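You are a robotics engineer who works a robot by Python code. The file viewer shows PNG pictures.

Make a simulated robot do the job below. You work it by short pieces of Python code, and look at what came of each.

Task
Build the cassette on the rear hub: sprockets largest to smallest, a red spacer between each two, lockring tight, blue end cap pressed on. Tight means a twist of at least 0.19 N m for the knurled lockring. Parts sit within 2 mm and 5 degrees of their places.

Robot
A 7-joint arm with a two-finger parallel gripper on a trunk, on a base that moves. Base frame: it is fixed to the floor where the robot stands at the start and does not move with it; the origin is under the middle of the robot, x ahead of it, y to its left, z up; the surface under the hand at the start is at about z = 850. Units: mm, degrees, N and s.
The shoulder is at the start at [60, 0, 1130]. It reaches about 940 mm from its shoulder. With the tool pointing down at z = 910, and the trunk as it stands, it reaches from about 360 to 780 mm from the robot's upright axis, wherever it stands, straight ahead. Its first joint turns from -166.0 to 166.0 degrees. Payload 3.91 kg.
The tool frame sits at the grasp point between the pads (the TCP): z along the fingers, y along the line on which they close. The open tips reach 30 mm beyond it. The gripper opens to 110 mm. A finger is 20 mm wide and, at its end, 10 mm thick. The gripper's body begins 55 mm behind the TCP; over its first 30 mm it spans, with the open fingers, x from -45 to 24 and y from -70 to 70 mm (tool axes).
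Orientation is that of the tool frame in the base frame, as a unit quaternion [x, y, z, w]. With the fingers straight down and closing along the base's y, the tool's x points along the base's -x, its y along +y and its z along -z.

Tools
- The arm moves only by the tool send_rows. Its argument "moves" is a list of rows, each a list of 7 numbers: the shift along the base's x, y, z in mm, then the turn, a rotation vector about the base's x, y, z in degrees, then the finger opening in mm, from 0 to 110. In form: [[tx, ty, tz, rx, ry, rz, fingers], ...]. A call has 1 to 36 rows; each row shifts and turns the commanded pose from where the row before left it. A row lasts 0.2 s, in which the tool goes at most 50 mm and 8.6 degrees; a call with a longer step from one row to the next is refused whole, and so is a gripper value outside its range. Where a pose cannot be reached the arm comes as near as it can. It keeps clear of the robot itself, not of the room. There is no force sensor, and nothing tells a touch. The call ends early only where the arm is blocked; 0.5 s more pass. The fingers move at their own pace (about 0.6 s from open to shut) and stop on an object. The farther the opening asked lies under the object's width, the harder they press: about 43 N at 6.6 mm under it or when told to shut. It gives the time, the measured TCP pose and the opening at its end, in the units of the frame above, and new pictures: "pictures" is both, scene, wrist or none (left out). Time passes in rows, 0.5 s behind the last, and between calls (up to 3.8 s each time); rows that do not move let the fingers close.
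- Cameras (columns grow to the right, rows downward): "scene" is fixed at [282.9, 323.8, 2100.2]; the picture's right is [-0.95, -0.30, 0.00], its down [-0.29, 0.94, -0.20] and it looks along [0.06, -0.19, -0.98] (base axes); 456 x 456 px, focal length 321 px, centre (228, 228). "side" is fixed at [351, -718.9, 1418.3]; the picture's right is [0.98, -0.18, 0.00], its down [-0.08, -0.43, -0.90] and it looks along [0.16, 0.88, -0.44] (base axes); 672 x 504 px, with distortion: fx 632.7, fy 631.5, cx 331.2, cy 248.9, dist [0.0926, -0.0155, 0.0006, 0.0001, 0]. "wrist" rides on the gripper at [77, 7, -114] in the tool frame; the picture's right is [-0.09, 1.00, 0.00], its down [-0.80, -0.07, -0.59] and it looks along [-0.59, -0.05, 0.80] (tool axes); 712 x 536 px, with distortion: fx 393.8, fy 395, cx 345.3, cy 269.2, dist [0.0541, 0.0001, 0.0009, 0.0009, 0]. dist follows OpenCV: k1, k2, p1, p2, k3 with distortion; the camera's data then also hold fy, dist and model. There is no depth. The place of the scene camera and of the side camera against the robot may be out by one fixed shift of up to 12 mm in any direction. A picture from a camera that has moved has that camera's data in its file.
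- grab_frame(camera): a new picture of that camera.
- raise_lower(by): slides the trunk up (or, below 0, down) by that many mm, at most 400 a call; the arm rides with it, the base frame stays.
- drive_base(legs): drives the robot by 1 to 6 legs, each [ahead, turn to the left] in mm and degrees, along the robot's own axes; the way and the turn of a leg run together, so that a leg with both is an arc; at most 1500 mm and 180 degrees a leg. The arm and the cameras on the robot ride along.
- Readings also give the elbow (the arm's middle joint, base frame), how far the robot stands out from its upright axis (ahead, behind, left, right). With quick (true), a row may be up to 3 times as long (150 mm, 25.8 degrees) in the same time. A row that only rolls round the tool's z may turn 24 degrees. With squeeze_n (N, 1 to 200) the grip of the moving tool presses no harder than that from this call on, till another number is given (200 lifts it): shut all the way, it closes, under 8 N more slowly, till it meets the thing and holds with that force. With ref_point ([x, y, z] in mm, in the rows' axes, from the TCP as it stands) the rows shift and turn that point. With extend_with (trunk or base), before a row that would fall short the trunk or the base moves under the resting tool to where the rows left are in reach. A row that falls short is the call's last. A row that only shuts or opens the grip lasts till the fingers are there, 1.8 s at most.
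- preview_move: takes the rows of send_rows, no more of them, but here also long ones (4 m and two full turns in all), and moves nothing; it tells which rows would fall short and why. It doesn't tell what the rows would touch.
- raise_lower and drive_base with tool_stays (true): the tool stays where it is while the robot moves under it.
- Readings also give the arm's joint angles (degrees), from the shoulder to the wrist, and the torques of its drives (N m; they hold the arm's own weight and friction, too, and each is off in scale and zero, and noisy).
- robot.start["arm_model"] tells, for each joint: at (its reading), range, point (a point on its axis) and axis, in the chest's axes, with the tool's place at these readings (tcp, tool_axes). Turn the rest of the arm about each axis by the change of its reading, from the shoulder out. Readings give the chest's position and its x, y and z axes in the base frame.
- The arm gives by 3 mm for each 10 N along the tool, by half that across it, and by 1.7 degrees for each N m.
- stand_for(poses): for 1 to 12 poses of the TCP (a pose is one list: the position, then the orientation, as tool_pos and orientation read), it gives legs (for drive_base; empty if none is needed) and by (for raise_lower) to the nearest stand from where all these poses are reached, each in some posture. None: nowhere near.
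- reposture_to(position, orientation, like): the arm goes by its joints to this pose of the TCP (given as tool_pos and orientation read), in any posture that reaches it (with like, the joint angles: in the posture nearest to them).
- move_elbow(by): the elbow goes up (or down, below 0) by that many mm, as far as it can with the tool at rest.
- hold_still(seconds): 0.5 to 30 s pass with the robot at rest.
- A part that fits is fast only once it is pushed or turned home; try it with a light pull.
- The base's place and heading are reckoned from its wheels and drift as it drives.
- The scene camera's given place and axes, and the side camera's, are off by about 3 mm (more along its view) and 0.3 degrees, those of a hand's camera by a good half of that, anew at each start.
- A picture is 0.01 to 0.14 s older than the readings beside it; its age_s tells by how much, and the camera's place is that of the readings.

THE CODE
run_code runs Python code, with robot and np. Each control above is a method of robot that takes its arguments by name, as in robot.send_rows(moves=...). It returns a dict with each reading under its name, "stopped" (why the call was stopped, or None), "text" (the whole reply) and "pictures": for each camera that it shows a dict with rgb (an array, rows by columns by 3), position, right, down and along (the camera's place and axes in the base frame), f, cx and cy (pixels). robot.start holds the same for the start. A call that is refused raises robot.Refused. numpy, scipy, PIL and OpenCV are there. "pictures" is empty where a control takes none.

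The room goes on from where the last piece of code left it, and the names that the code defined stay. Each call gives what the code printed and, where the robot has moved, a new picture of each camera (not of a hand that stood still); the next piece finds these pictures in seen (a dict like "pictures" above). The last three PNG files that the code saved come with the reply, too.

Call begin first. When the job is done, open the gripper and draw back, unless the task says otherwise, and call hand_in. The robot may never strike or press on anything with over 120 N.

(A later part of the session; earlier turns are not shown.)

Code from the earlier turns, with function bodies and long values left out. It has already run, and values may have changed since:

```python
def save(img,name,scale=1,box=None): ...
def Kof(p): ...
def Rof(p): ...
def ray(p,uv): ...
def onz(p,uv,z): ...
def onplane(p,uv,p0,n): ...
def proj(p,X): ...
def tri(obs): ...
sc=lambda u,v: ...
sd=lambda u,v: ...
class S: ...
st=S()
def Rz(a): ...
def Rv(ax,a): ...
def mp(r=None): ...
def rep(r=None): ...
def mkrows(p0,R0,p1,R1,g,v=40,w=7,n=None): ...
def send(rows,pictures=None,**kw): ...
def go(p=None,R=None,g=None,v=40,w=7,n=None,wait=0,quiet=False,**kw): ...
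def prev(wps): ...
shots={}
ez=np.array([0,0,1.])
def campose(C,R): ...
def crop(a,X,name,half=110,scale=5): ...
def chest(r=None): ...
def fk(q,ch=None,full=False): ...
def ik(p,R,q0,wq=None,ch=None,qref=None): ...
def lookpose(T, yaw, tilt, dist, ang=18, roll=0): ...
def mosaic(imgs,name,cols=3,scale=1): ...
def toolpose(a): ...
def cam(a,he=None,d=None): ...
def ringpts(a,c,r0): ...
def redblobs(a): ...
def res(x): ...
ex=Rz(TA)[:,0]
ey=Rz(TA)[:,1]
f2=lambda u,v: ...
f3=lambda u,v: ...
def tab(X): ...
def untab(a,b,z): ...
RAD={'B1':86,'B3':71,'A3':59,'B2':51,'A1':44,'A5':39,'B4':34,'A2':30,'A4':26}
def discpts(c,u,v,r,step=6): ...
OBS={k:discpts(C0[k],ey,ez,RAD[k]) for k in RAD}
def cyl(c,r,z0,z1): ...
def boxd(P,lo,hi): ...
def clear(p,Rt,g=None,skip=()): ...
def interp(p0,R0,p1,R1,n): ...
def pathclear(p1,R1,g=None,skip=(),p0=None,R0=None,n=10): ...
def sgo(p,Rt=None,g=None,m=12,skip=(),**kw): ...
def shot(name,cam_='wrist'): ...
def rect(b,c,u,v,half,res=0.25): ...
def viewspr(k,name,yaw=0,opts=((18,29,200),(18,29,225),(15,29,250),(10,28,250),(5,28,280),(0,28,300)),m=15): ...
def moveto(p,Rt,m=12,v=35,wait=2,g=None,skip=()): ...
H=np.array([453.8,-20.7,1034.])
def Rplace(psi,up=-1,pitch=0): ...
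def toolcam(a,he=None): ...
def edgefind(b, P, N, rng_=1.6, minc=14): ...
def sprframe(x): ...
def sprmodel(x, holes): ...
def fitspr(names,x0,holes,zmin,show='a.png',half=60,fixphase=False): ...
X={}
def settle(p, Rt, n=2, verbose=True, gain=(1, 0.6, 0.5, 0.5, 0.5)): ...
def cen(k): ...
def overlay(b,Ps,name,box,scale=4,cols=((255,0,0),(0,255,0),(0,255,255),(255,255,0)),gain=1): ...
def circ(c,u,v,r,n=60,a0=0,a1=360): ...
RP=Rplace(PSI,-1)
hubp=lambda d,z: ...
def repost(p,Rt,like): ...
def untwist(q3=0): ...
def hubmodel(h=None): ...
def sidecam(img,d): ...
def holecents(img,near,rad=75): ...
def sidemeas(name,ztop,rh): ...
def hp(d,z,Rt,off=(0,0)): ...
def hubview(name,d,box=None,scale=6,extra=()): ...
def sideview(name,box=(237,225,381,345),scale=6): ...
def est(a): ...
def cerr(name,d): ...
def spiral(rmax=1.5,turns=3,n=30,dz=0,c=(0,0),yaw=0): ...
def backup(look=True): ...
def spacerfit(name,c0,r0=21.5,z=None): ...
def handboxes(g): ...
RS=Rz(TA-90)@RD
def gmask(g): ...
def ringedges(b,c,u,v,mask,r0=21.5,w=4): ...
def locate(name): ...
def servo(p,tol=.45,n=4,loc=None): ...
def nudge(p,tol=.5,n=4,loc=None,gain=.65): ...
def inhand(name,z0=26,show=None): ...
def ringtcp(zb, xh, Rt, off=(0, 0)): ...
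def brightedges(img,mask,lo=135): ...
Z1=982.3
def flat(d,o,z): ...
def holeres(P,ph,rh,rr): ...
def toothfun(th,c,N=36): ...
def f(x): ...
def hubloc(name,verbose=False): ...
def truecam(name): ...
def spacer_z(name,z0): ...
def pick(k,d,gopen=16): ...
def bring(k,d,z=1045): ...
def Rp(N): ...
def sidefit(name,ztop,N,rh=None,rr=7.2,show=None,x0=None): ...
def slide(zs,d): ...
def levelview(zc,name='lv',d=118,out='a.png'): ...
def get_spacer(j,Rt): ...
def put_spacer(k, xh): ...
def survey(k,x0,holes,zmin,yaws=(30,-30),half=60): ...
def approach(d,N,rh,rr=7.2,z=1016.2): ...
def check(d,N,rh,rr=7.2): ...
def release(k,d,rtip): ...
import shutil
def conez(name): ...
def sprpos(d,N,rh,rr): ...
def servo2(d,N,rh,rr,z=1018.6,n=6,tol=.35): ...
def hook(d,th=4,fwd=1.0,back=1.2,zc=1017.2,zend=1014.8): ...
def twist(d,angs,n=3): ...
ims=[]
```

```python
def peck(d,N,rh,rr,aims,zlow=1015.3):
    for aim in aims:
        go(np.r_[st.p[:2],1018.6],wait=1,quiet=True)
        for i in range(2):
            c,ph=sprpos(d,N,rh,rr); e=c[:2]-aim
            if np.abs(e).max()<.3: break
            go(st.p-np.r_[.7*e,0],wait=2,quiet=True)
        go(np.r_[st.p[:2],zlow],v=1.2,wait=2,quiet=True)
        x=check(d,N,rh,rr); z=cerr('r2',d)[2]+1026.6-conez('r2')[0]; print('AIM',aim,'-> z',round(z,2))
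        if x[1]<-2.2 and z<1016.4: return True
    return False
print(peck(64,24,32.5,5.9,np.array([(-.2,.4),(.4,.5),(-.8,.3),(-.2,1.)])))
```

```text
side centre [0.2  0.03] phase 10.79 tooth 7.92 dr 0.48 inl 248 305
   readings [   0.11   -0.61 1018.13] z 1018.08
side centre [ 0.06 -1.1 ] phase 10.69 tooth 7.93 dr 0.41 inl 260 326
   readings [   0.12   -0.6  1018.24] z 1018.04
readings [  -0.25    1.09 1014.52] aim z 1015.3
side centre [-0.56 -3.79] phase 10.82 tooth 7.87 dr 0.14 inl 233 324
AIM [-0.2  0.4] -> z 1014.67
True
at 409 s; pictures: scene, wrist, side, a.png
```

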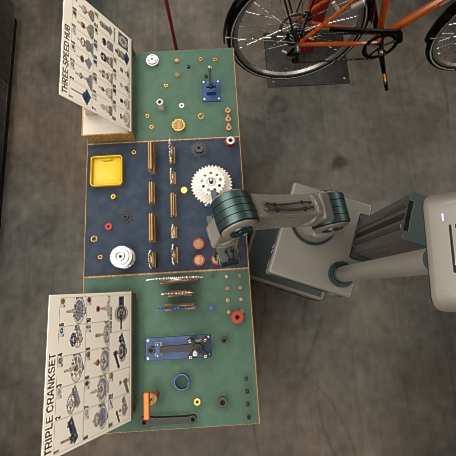

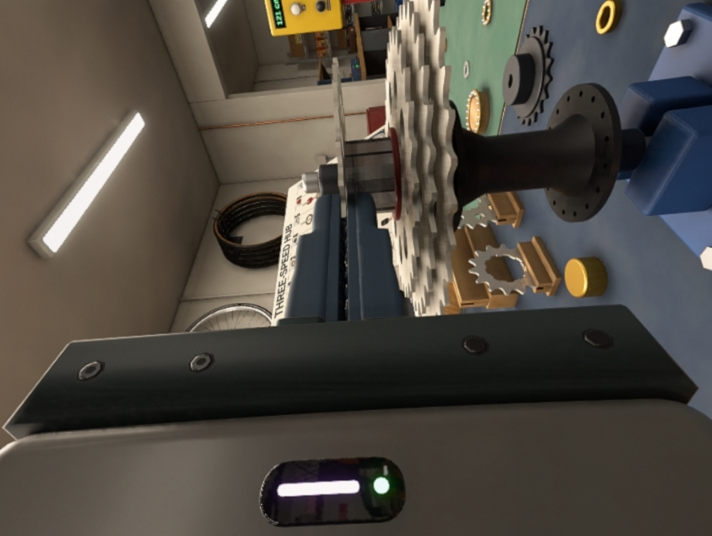

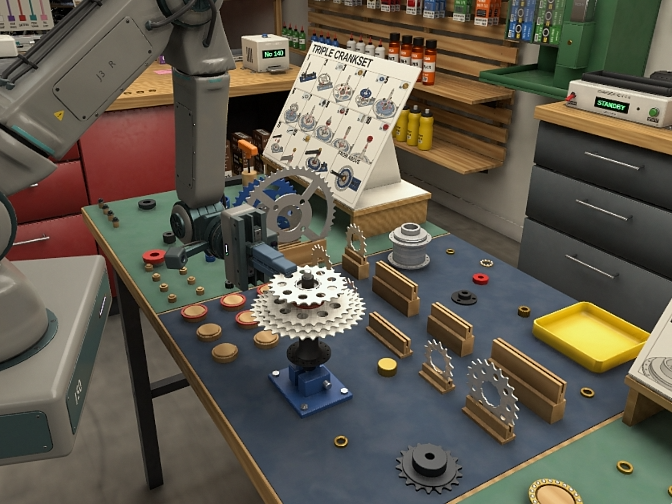

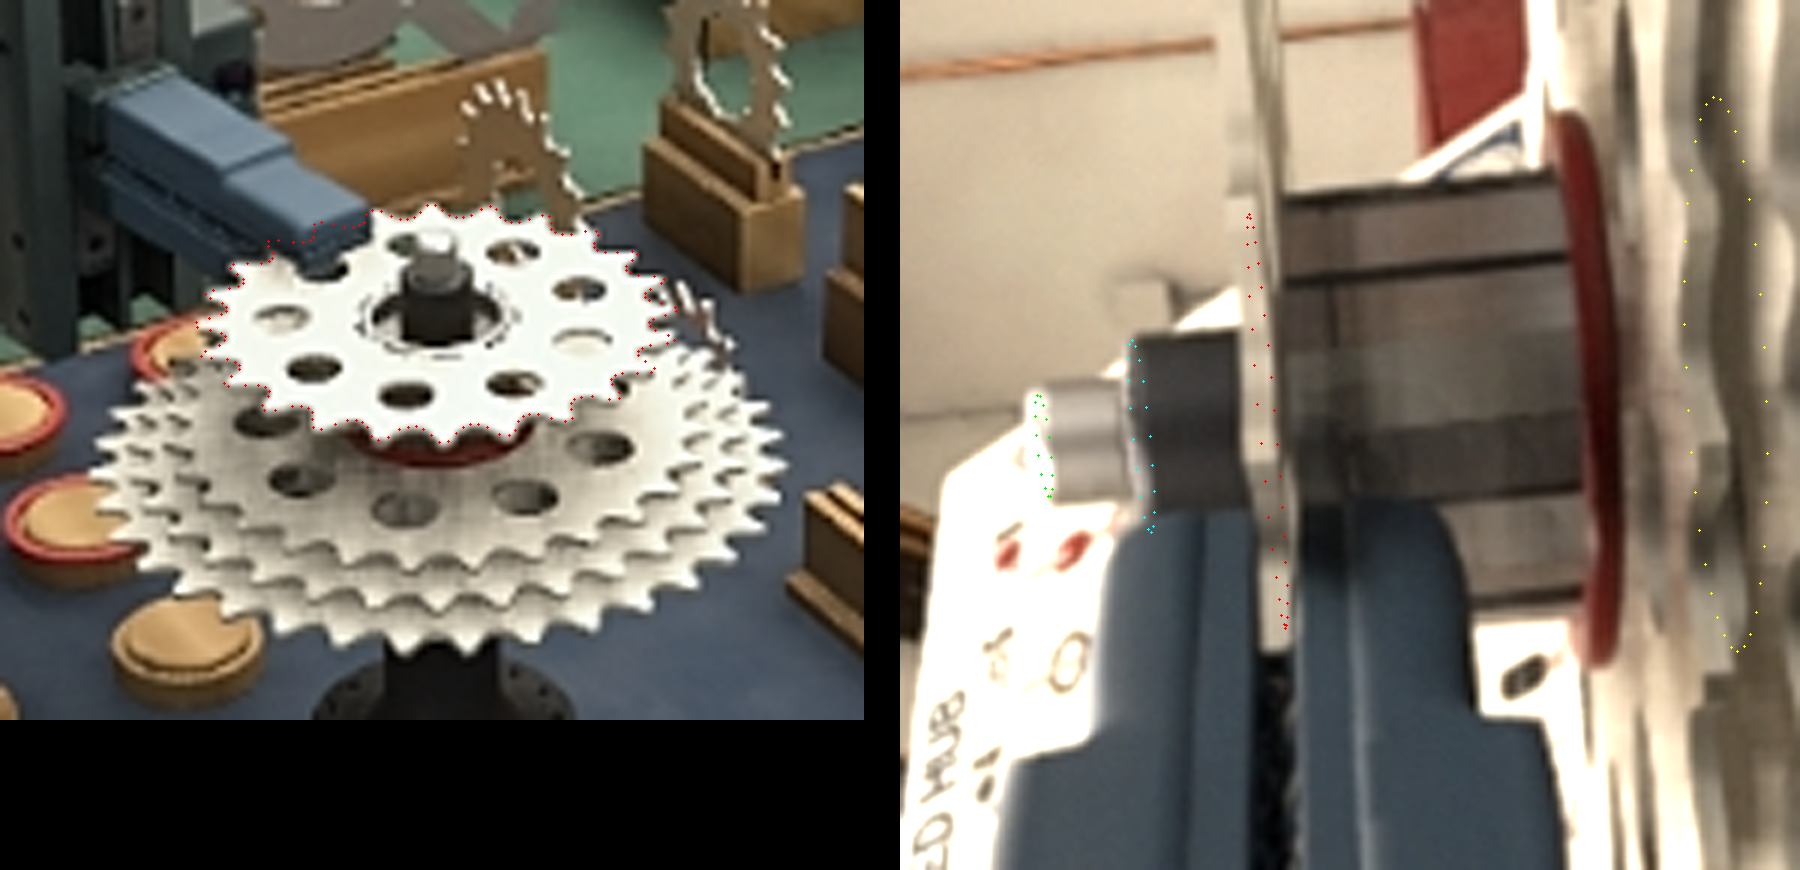

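```python
AIM=np.array([-.1,.6]); RP2=Rz(0.1)@RP
release(4,64,51.5)
```

```text
1012 [  -0.07    0.42 1012.18]
1006.1999999999999 [  -0.96    0.8  1007.17]
at 413 s; pictures: scene, wrist, side, a.png
```

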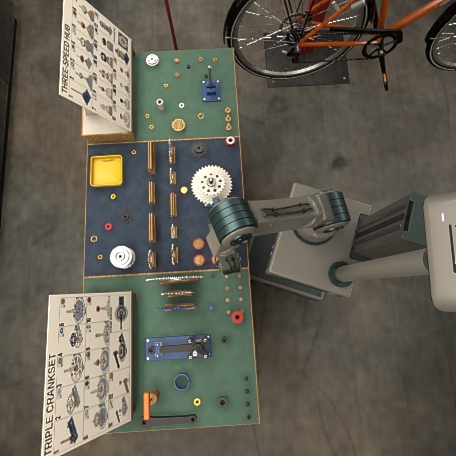

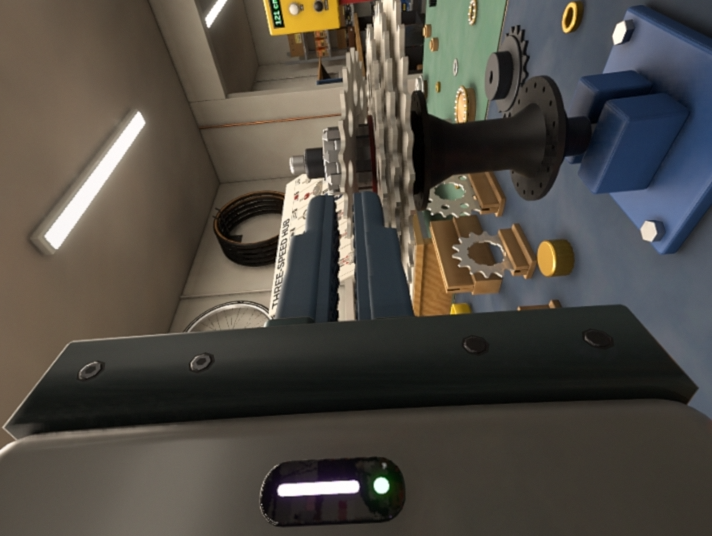

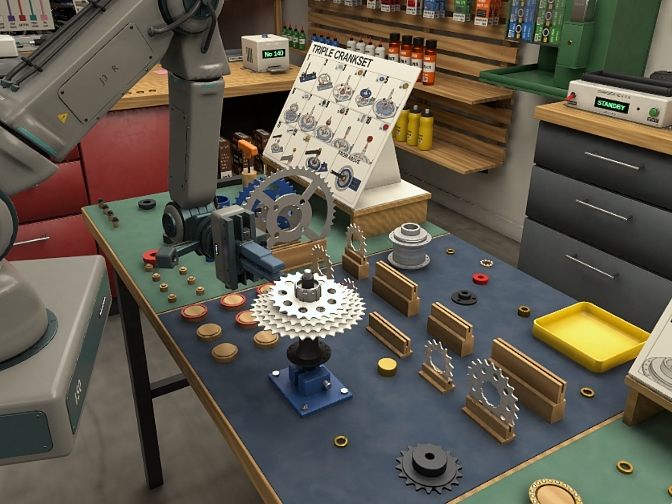

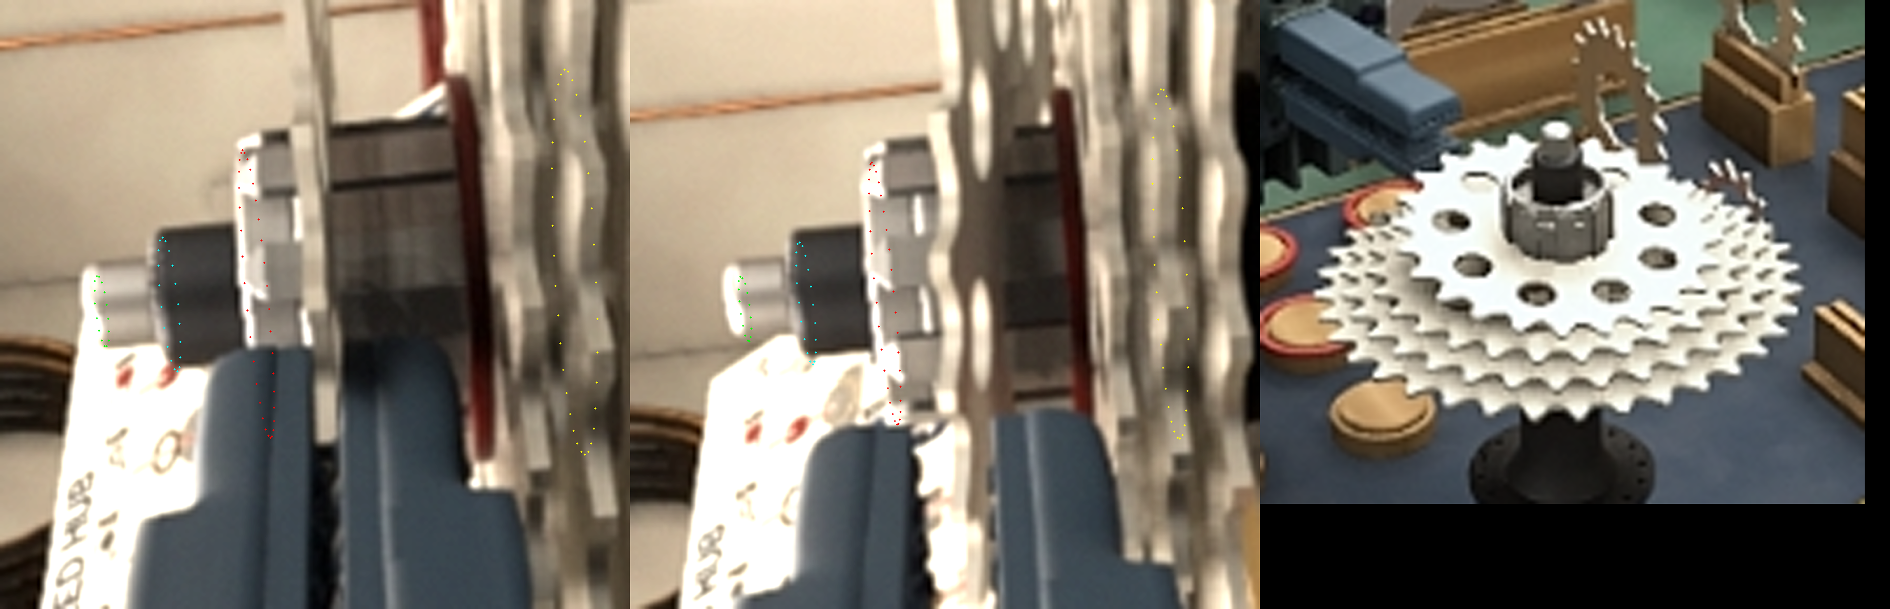

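```python
def tap(k,rtip,z0=None):
    top=Z1+4.3*(k-2); z0=z0 or top+15.3
    go(np.r_[st.p[:2],z0+19],g=0,v=8,quiet=True); go(hp(max(rtip-15,21)+30,z0+19,RP2),RP2,v=10,wait=1,quiet=True)
    go(np.r_[st.p[:2],z0+12.5],v=3,quiet=True); go(np.r_[st.p[:2],z0+6],v=1,wait=2)
    return hubview('r5',65)
i0=tap(4,51.5); save(i0,'b.png',.7)
go(st.p+[0,0,8],quiet=True)
_=levelview(990)
```

```text
t 418.2 pos [ 418.8   36.  1013.4] err [-0.65 -0.24  1.2 ] rerr [ 0.28 -0.09  0.06] g 0.0 q [-28.4, 47.4, 12.2, 135.1, -84.0, 98.5, 93.0] stop None
at 422 s; pictures: scene, wrist, side, b.png, a.png
```

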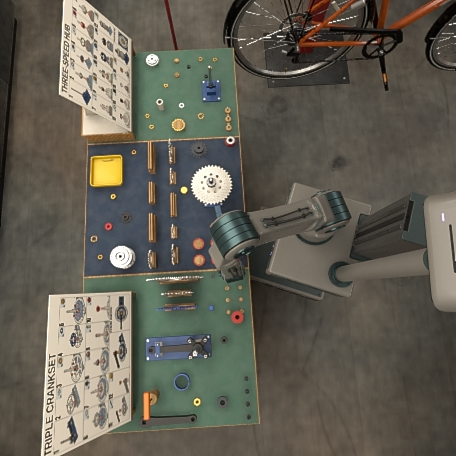

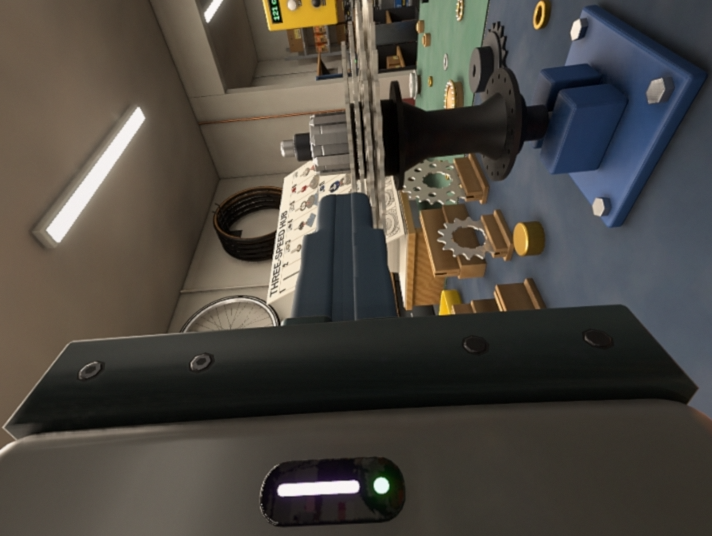

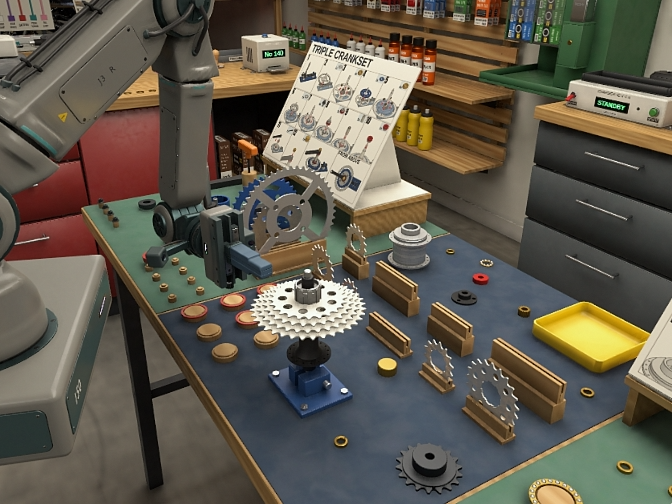

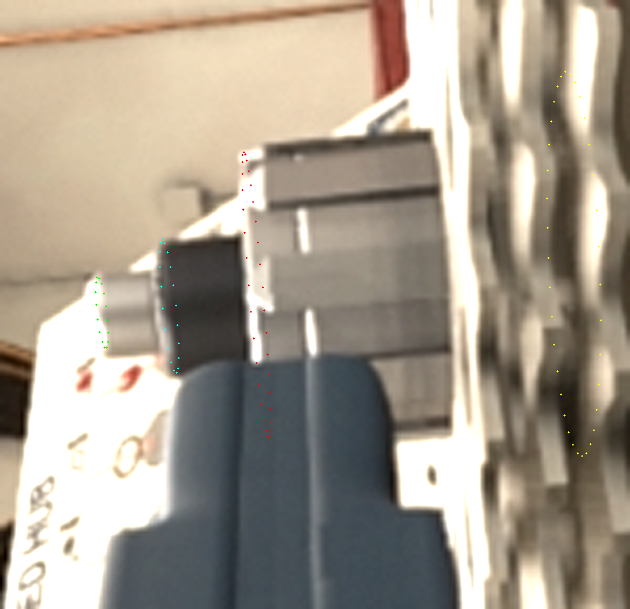

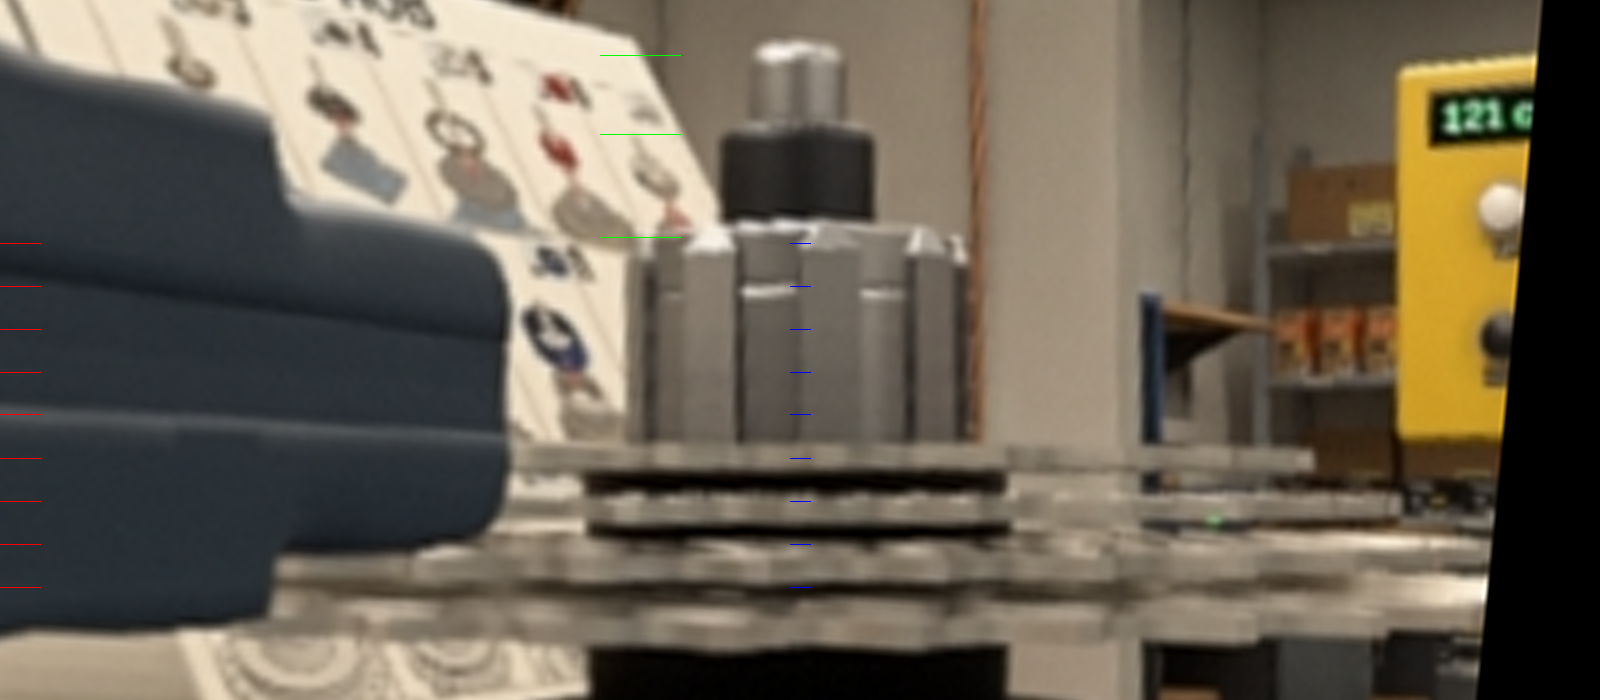

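```python
OBS['s4']=discpts([H[0],H[1],994.2],ex,ey,52)
backup()
xh=get_spacer(7,RS); put_spacer(4,xh); shutil.copy('a.png','b.png')
RAD['A1']=45.5
survey('A1',[157.7,-178,898.5,0,0,0,16.,17.3,9,29.3,4.3],True,880,half=50)
```

```text
t 426.4 pos [ 399.3   98.4 1111.2] err [-0.7 -1.6  1.2] rerr [ 0.09 -0.33 -0.15] g 0.0 q [-7.0, 2.8, 9.6, 126.3, -0.6, 50.5, -13.9] stop None
t 431.2 pos [294.7 194.8 904.6] err [-0.89 -2.4   0.18] rerr [ 0.03 -0.16 -0.18] g 52.0 q [-33.9, 27.7, 6.5, 143.0, -18.6, 9.7, 127.3] stop None
  hover [-1.79 -2.16  0.7 ]
  err [0.65 0.7  0.79]
  err [0.58 0.53 0.83]
  err [-0.09 -0.23 -0.4 ]
t 435.7 pos [294.4 197.7 884.8] err [-1.19  0.5  -1.62] rerr [ 0.03 -0.16 -0.02] g 42.1 q [-36.6, 31.5, 3.8, 142.2, -18.9, 6.5, 127.9] stop None
in hand [-0.04 -0.1  25.25  0.76  0.91] 38 0.08927458438897753
hubloc [ 0.71 -0.24  1.94 -0.16] 844 0.04232523735250856
  err [ 0.06 -1.21 -0.11]
  err [-0.25 -0.09 -0.2 ]
1014 [ 0.03  0.02 -0.04]
in hand [-0.77 -0.22 26.71  0.48 -0.4 ] 38 0.10480478792185441
1010 [ 0.16  0.25 -0.28]
in hand [-0.54 -0.22 26.26  0.5  -0.35] 33 0.10432340165681141
end [ 0.2  -0.3   0.12]
hubloc [ 0.03 -0.72  1.11 -0.19] 768 0.04310280247605907
t 455.0 pos [ 556.7  -96.2 1111.4] err [-1.    0.04  1.4 ] rerr [ 0.2   0.15 -0.23] g 109.6 q [11.3, 23.6, 0.4, 97.3, 0.0, 59.1, -31.7] stop None
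t 457.4 pos [ 649.1 -164.6  946.2] err [-0.65 -0.    1.01] rerr [-0.25 -0.08 -0.04] g 109.6 q [31.7, 49.6, 16.3, 84.9, 7.0, 41.3, -77.6] stop None
t 459.7 pos [ 612.5 -129.2  961.9] err [ 0.87 -0.28 -0.34] rerr [ 0.12 -0.37  0.  ] g 109.6 q [7.1, 37.2, -8.8, 105.3, 19.6, 20.6, -21.5] stop None
x [ 157.43 -179.39  899.71    0.09   -0.9    -0.02   15.85   17.2     9.     29.51    4.31] 
ds [ 0.75 -0.76  0.47 -0.14  0.04 -0.89 -0.05  0.17  0.  ] n [141, 133, 127] med 0.17818241526687478
at 460 s; pictures: scene, wrist, side, b.png, a.png
```

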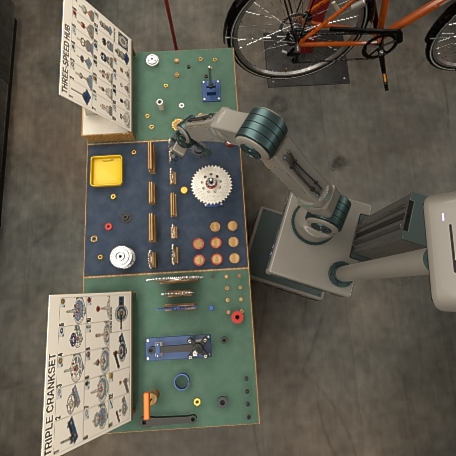

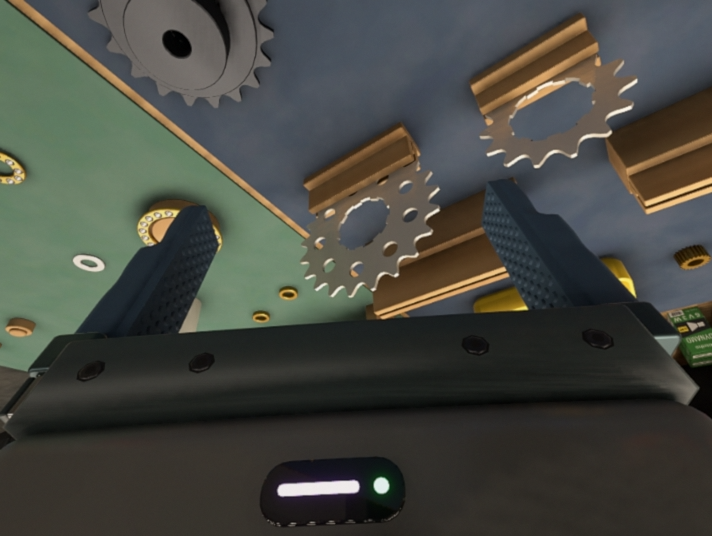

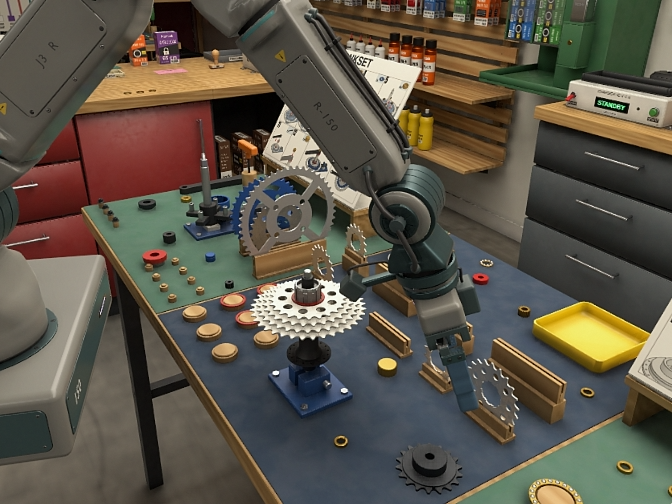

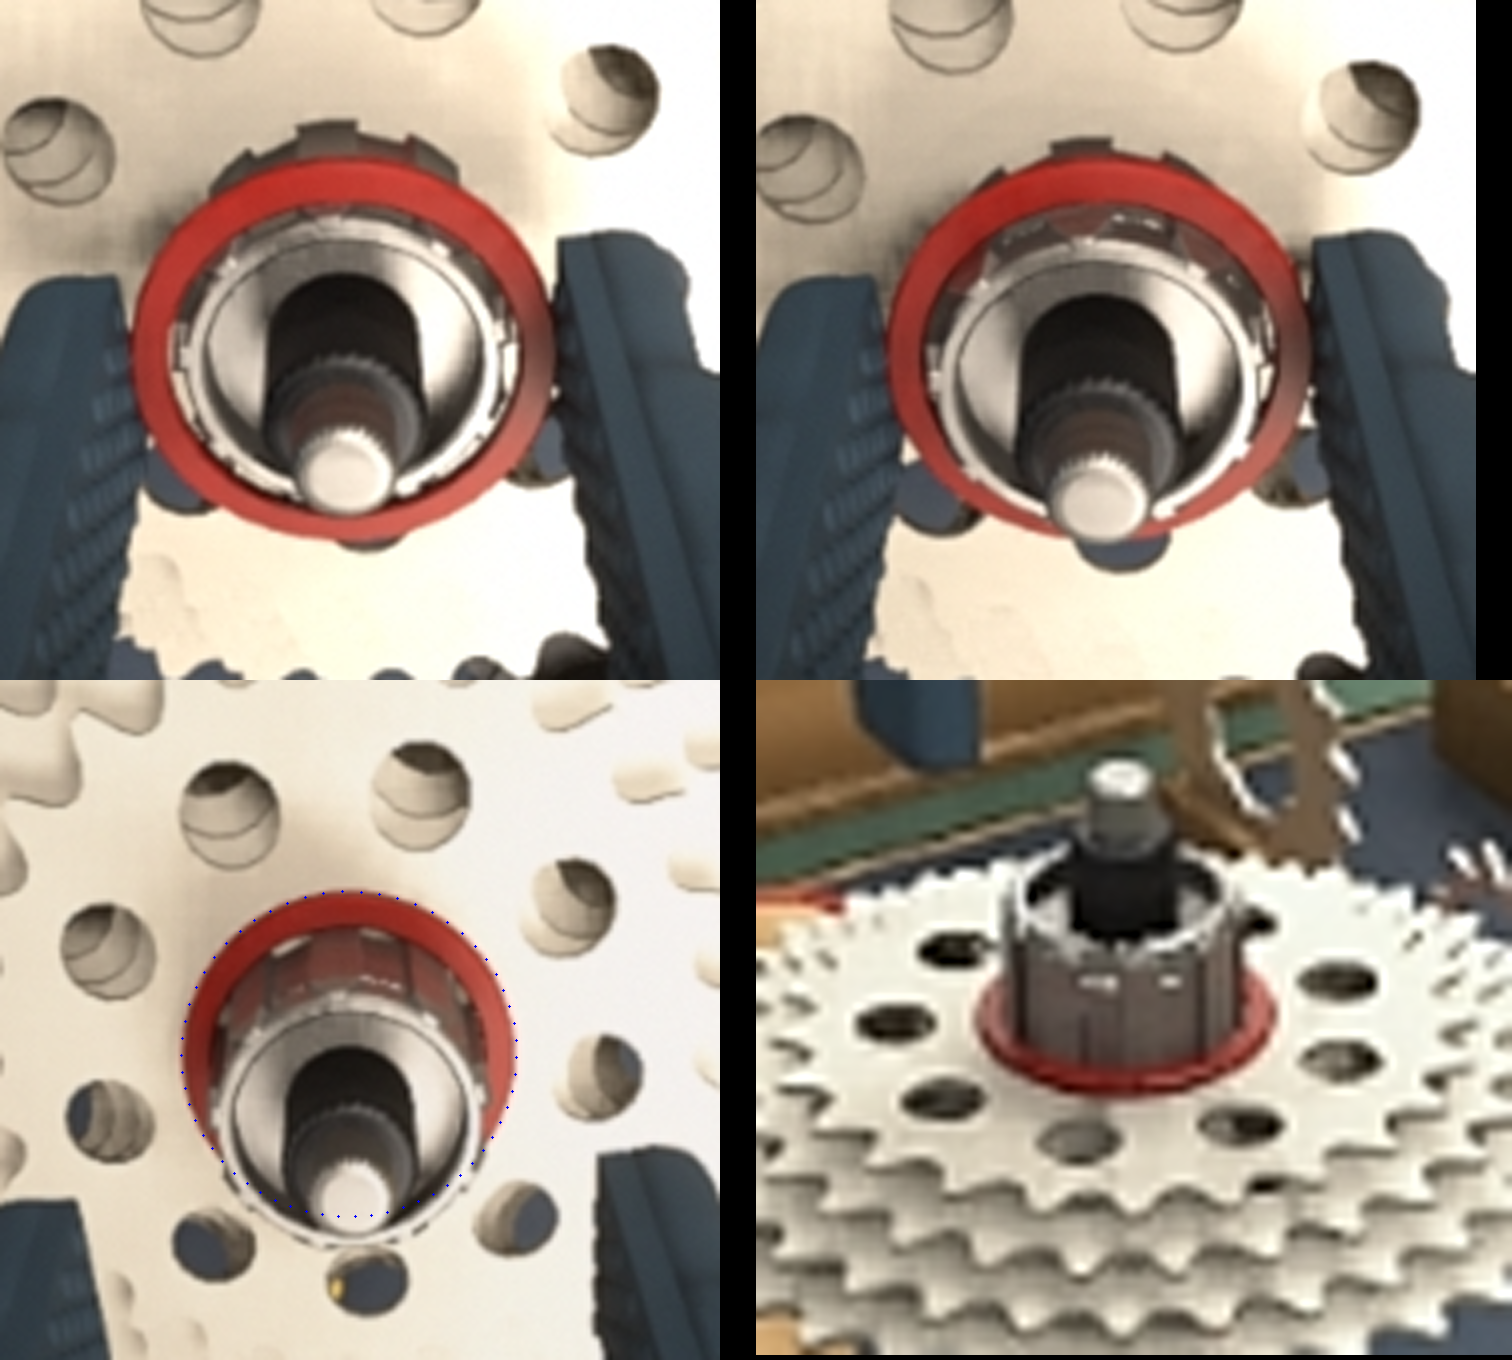

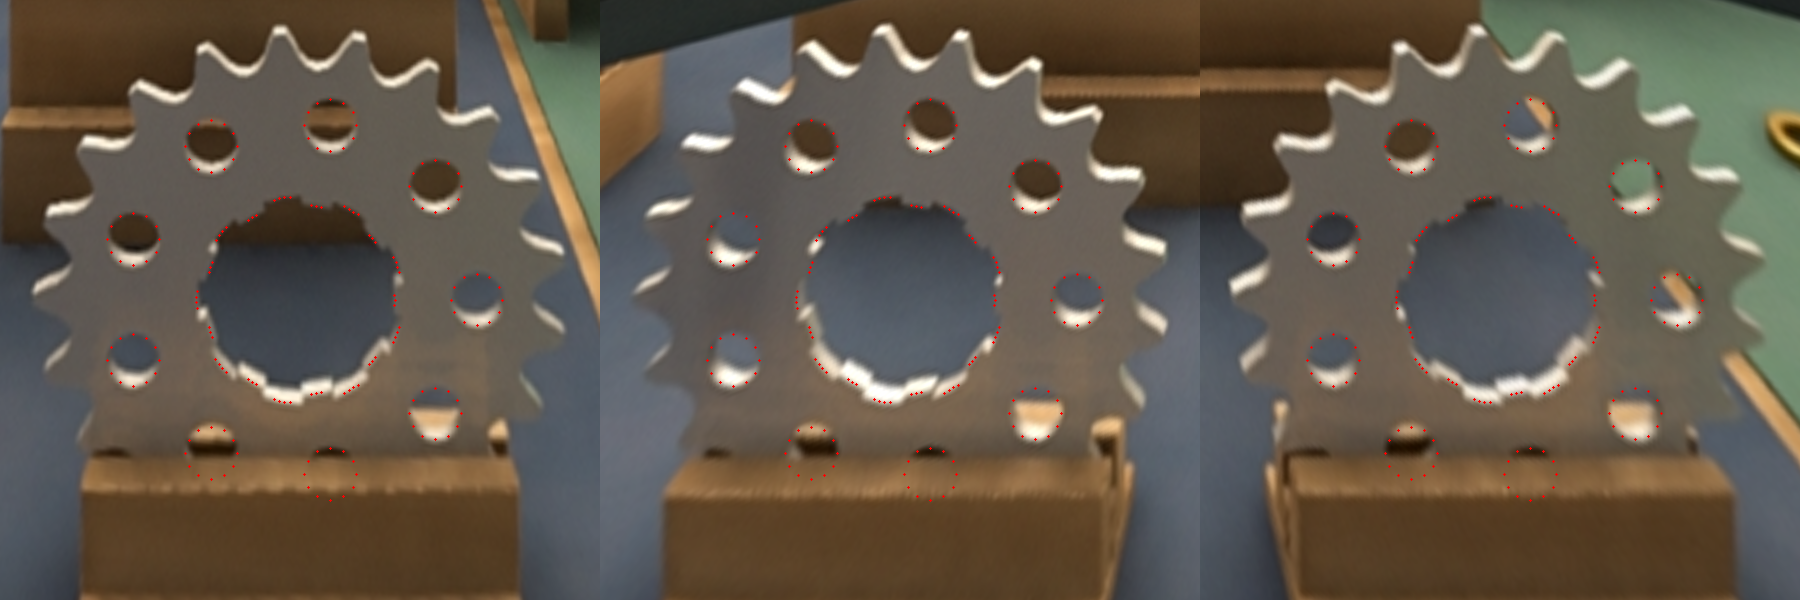

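```python
X['A1'][2]=899.3
def insert(d,N,rh,rr,zlow=1015.3):
    shot('r1'); shot('r1s','side'); c=cerr('r1',d); x=sidefit('r1s',c[2]+1,N,rh,rr); print('  readings',c)
    e=np.array([x[0]*.8+c[0]*.2,x[1]*.6+c[1]*.4])-AIM
    go(st.p+np.r_[-.8*e,1020-st.p[2]],v=6,wait=2,quiet=True)
    offs=np.array([(0,0),(0,0),(.5,0),(0,.6),(-.5,0),(0,-.6)])
    return peck(d,N,rh,rr,AIM+offs,zlow)
pick('A1',57); bring('A1',57); ok=insert(57,21,29.5,4.3); print(ok)
```

```text
clear at grasp (np.float64(70.2), 'A2', 'f2')
settled err [ 0.15 -0.92 -0.69] [-0.35  0.1  -0.02]
settled err [ 0.1  -0.19 -0.05] [ 0.35 -0.1  -0.02]
t 471.8 pos [ 666.6 -131.7  956.6] err [ 0.68 -0.15  0.3 ] rerr [ 0.31 -0.35 -0.02] g 0.7 q [18.5, 50.9, 10.1, 76.7, -9.3, 52.9, -117.4] stop None
grasp err [ 0.02 -0.21 -0.05] [ 0.12  0.21 -0.05]
t 483.1 pos [ 422.5   29.  1047. ] err [-1.86  0.89  2.  ] rerr [-0.36  0.07  0.08] g 0.7 q [-31.1, 41.3, 8.3, 136.9, -84.0, 96.0, 88.2] stop None
settled err [ 0.45  0.03 -0.93] [ 0.38 -0.15  0.16]
side centre [ 1.33 -0.16] phase 10.82 tooth 13.47 dr 0.37 inl 245 281
  readings [   0.55    0.09 1043.89]
side centre [0.68 1.33] phase 10.81 tooth 13.62 dr 0.41 inl 205 274
   readings [  -0.4     0.22 1016.8 ] z 1016.65
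side centre [ 0.62 -0.11] phase 10.92 tooth 13.57 dr 0.41 inl 210 274
   readings [   0.37   -0.5  1017.71] z 1017.26
readings [  -0.45    0.31 1014.38] aim z 1015.3
side centre [-1.13 -5.46] phase 11.17 tooth 13.65 dr 0.06 inl 193 266
AIM [-0.1  0.6] -> z 1013.98
True
at 489 s; pictures: scene, wrist, side, a.png
```

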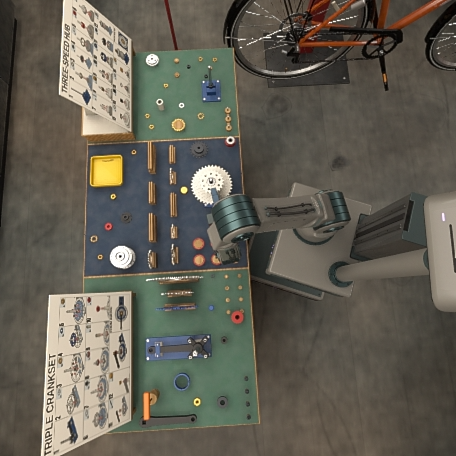

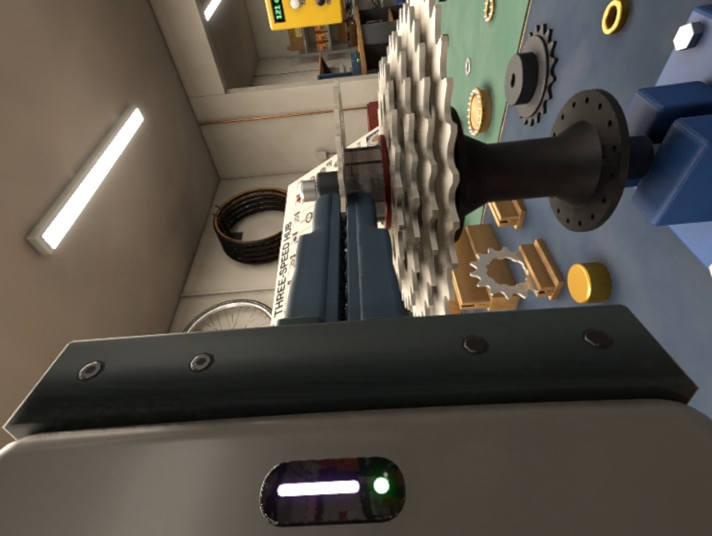

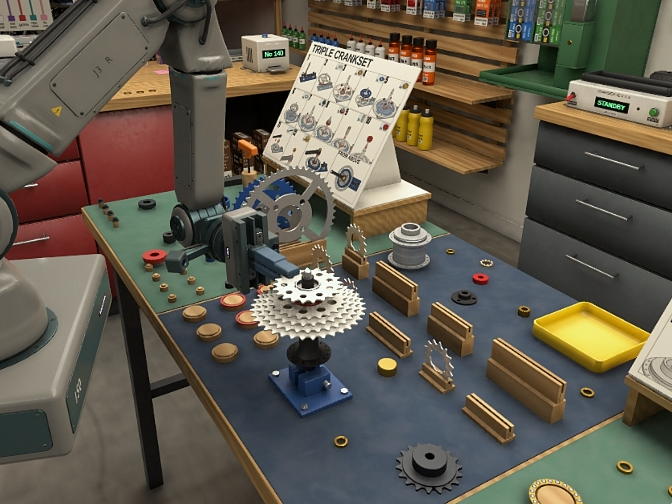

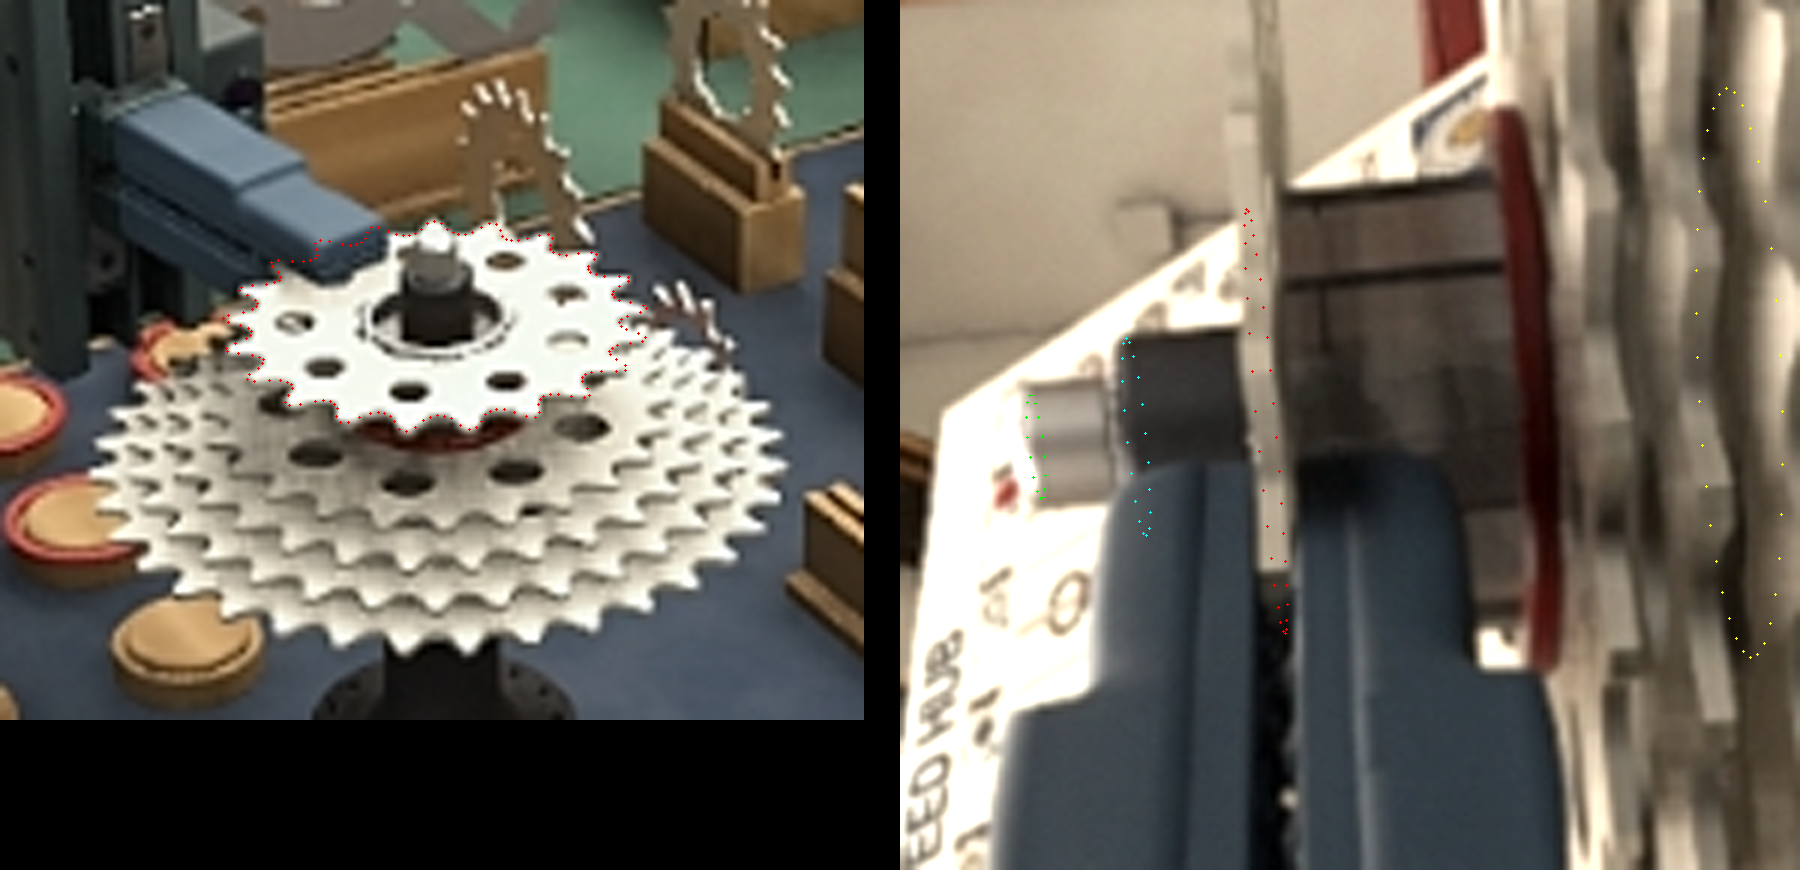

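```python
st.p[2]-=1.1
release(5,57,45.3)
```

```text
1012 [  -0.07    0.07 1012.55]
1010.4999999999999 [   0.2     0.27 1011.23]
at 493 s; pictures: scene, wrist, side, a.png
```

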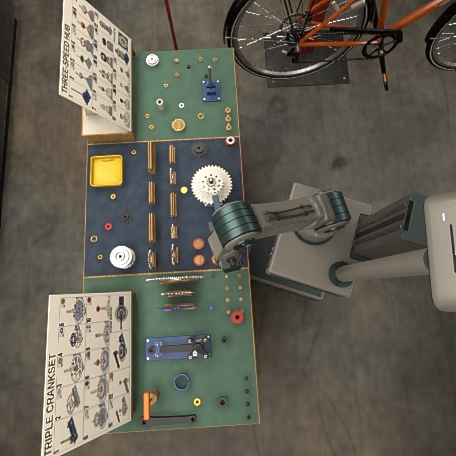

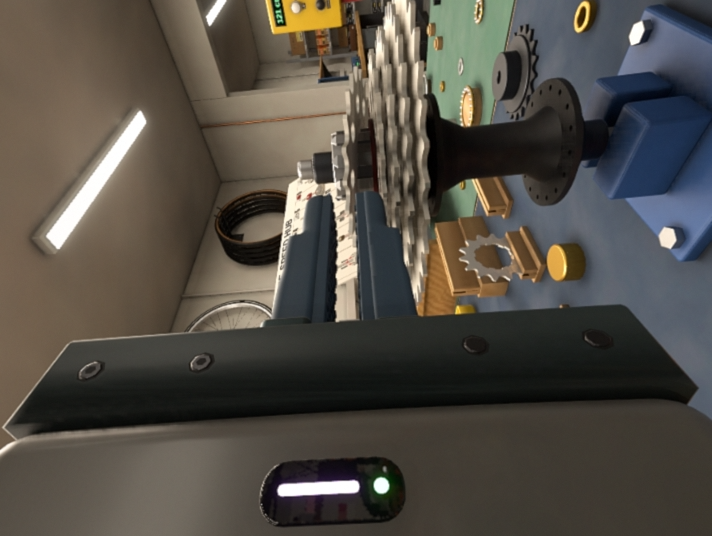

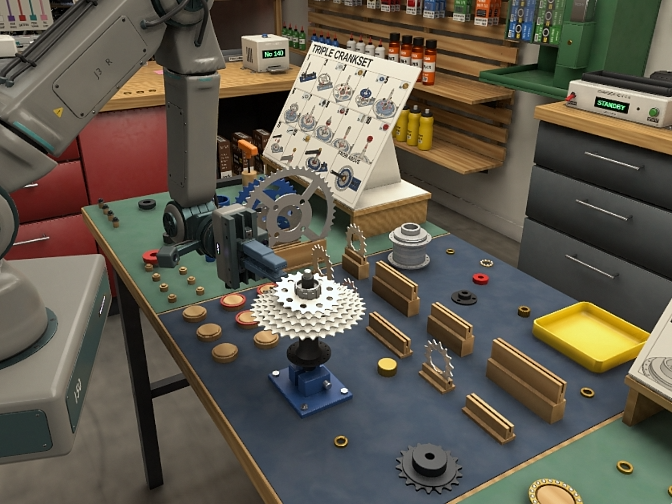

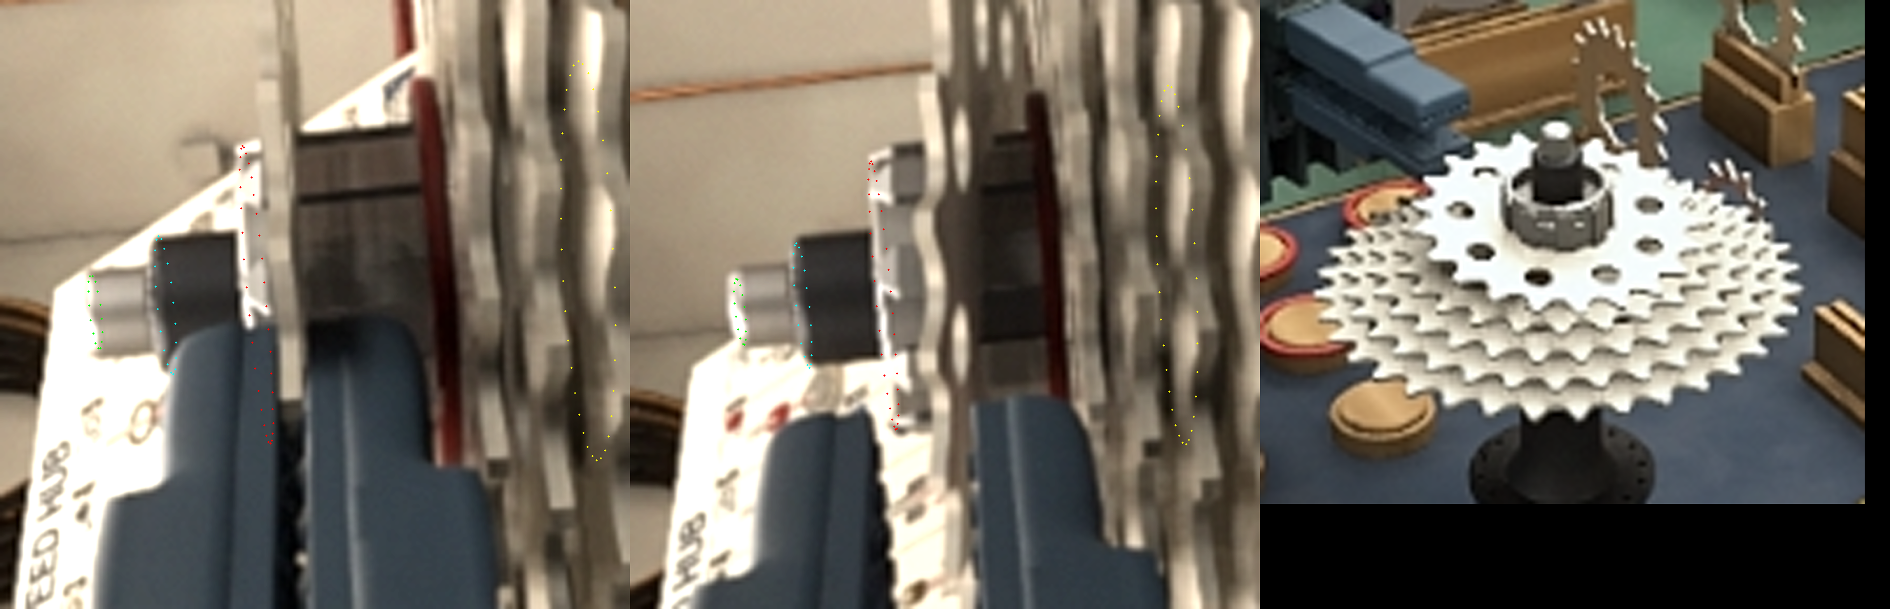

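```python
i0=tap(5,45.3); save(i0,'b.png',.7)
go(st.p+[0,0,8],quiet=True)
_=levelview(995)
```

```text
t 498.3 pos [ 424.3   30.3 1016. ] err [ 1.65 -0.63 -0.5 ] rerr [ 0.3  -0.17 -0.18] g 0.0 q [-31.6, 46.3, 7.3, 135.1, -84.1, 95.0, 92.1] stop None
at 501 s; pictures: scene, wrist, side, b.png, a.png
```

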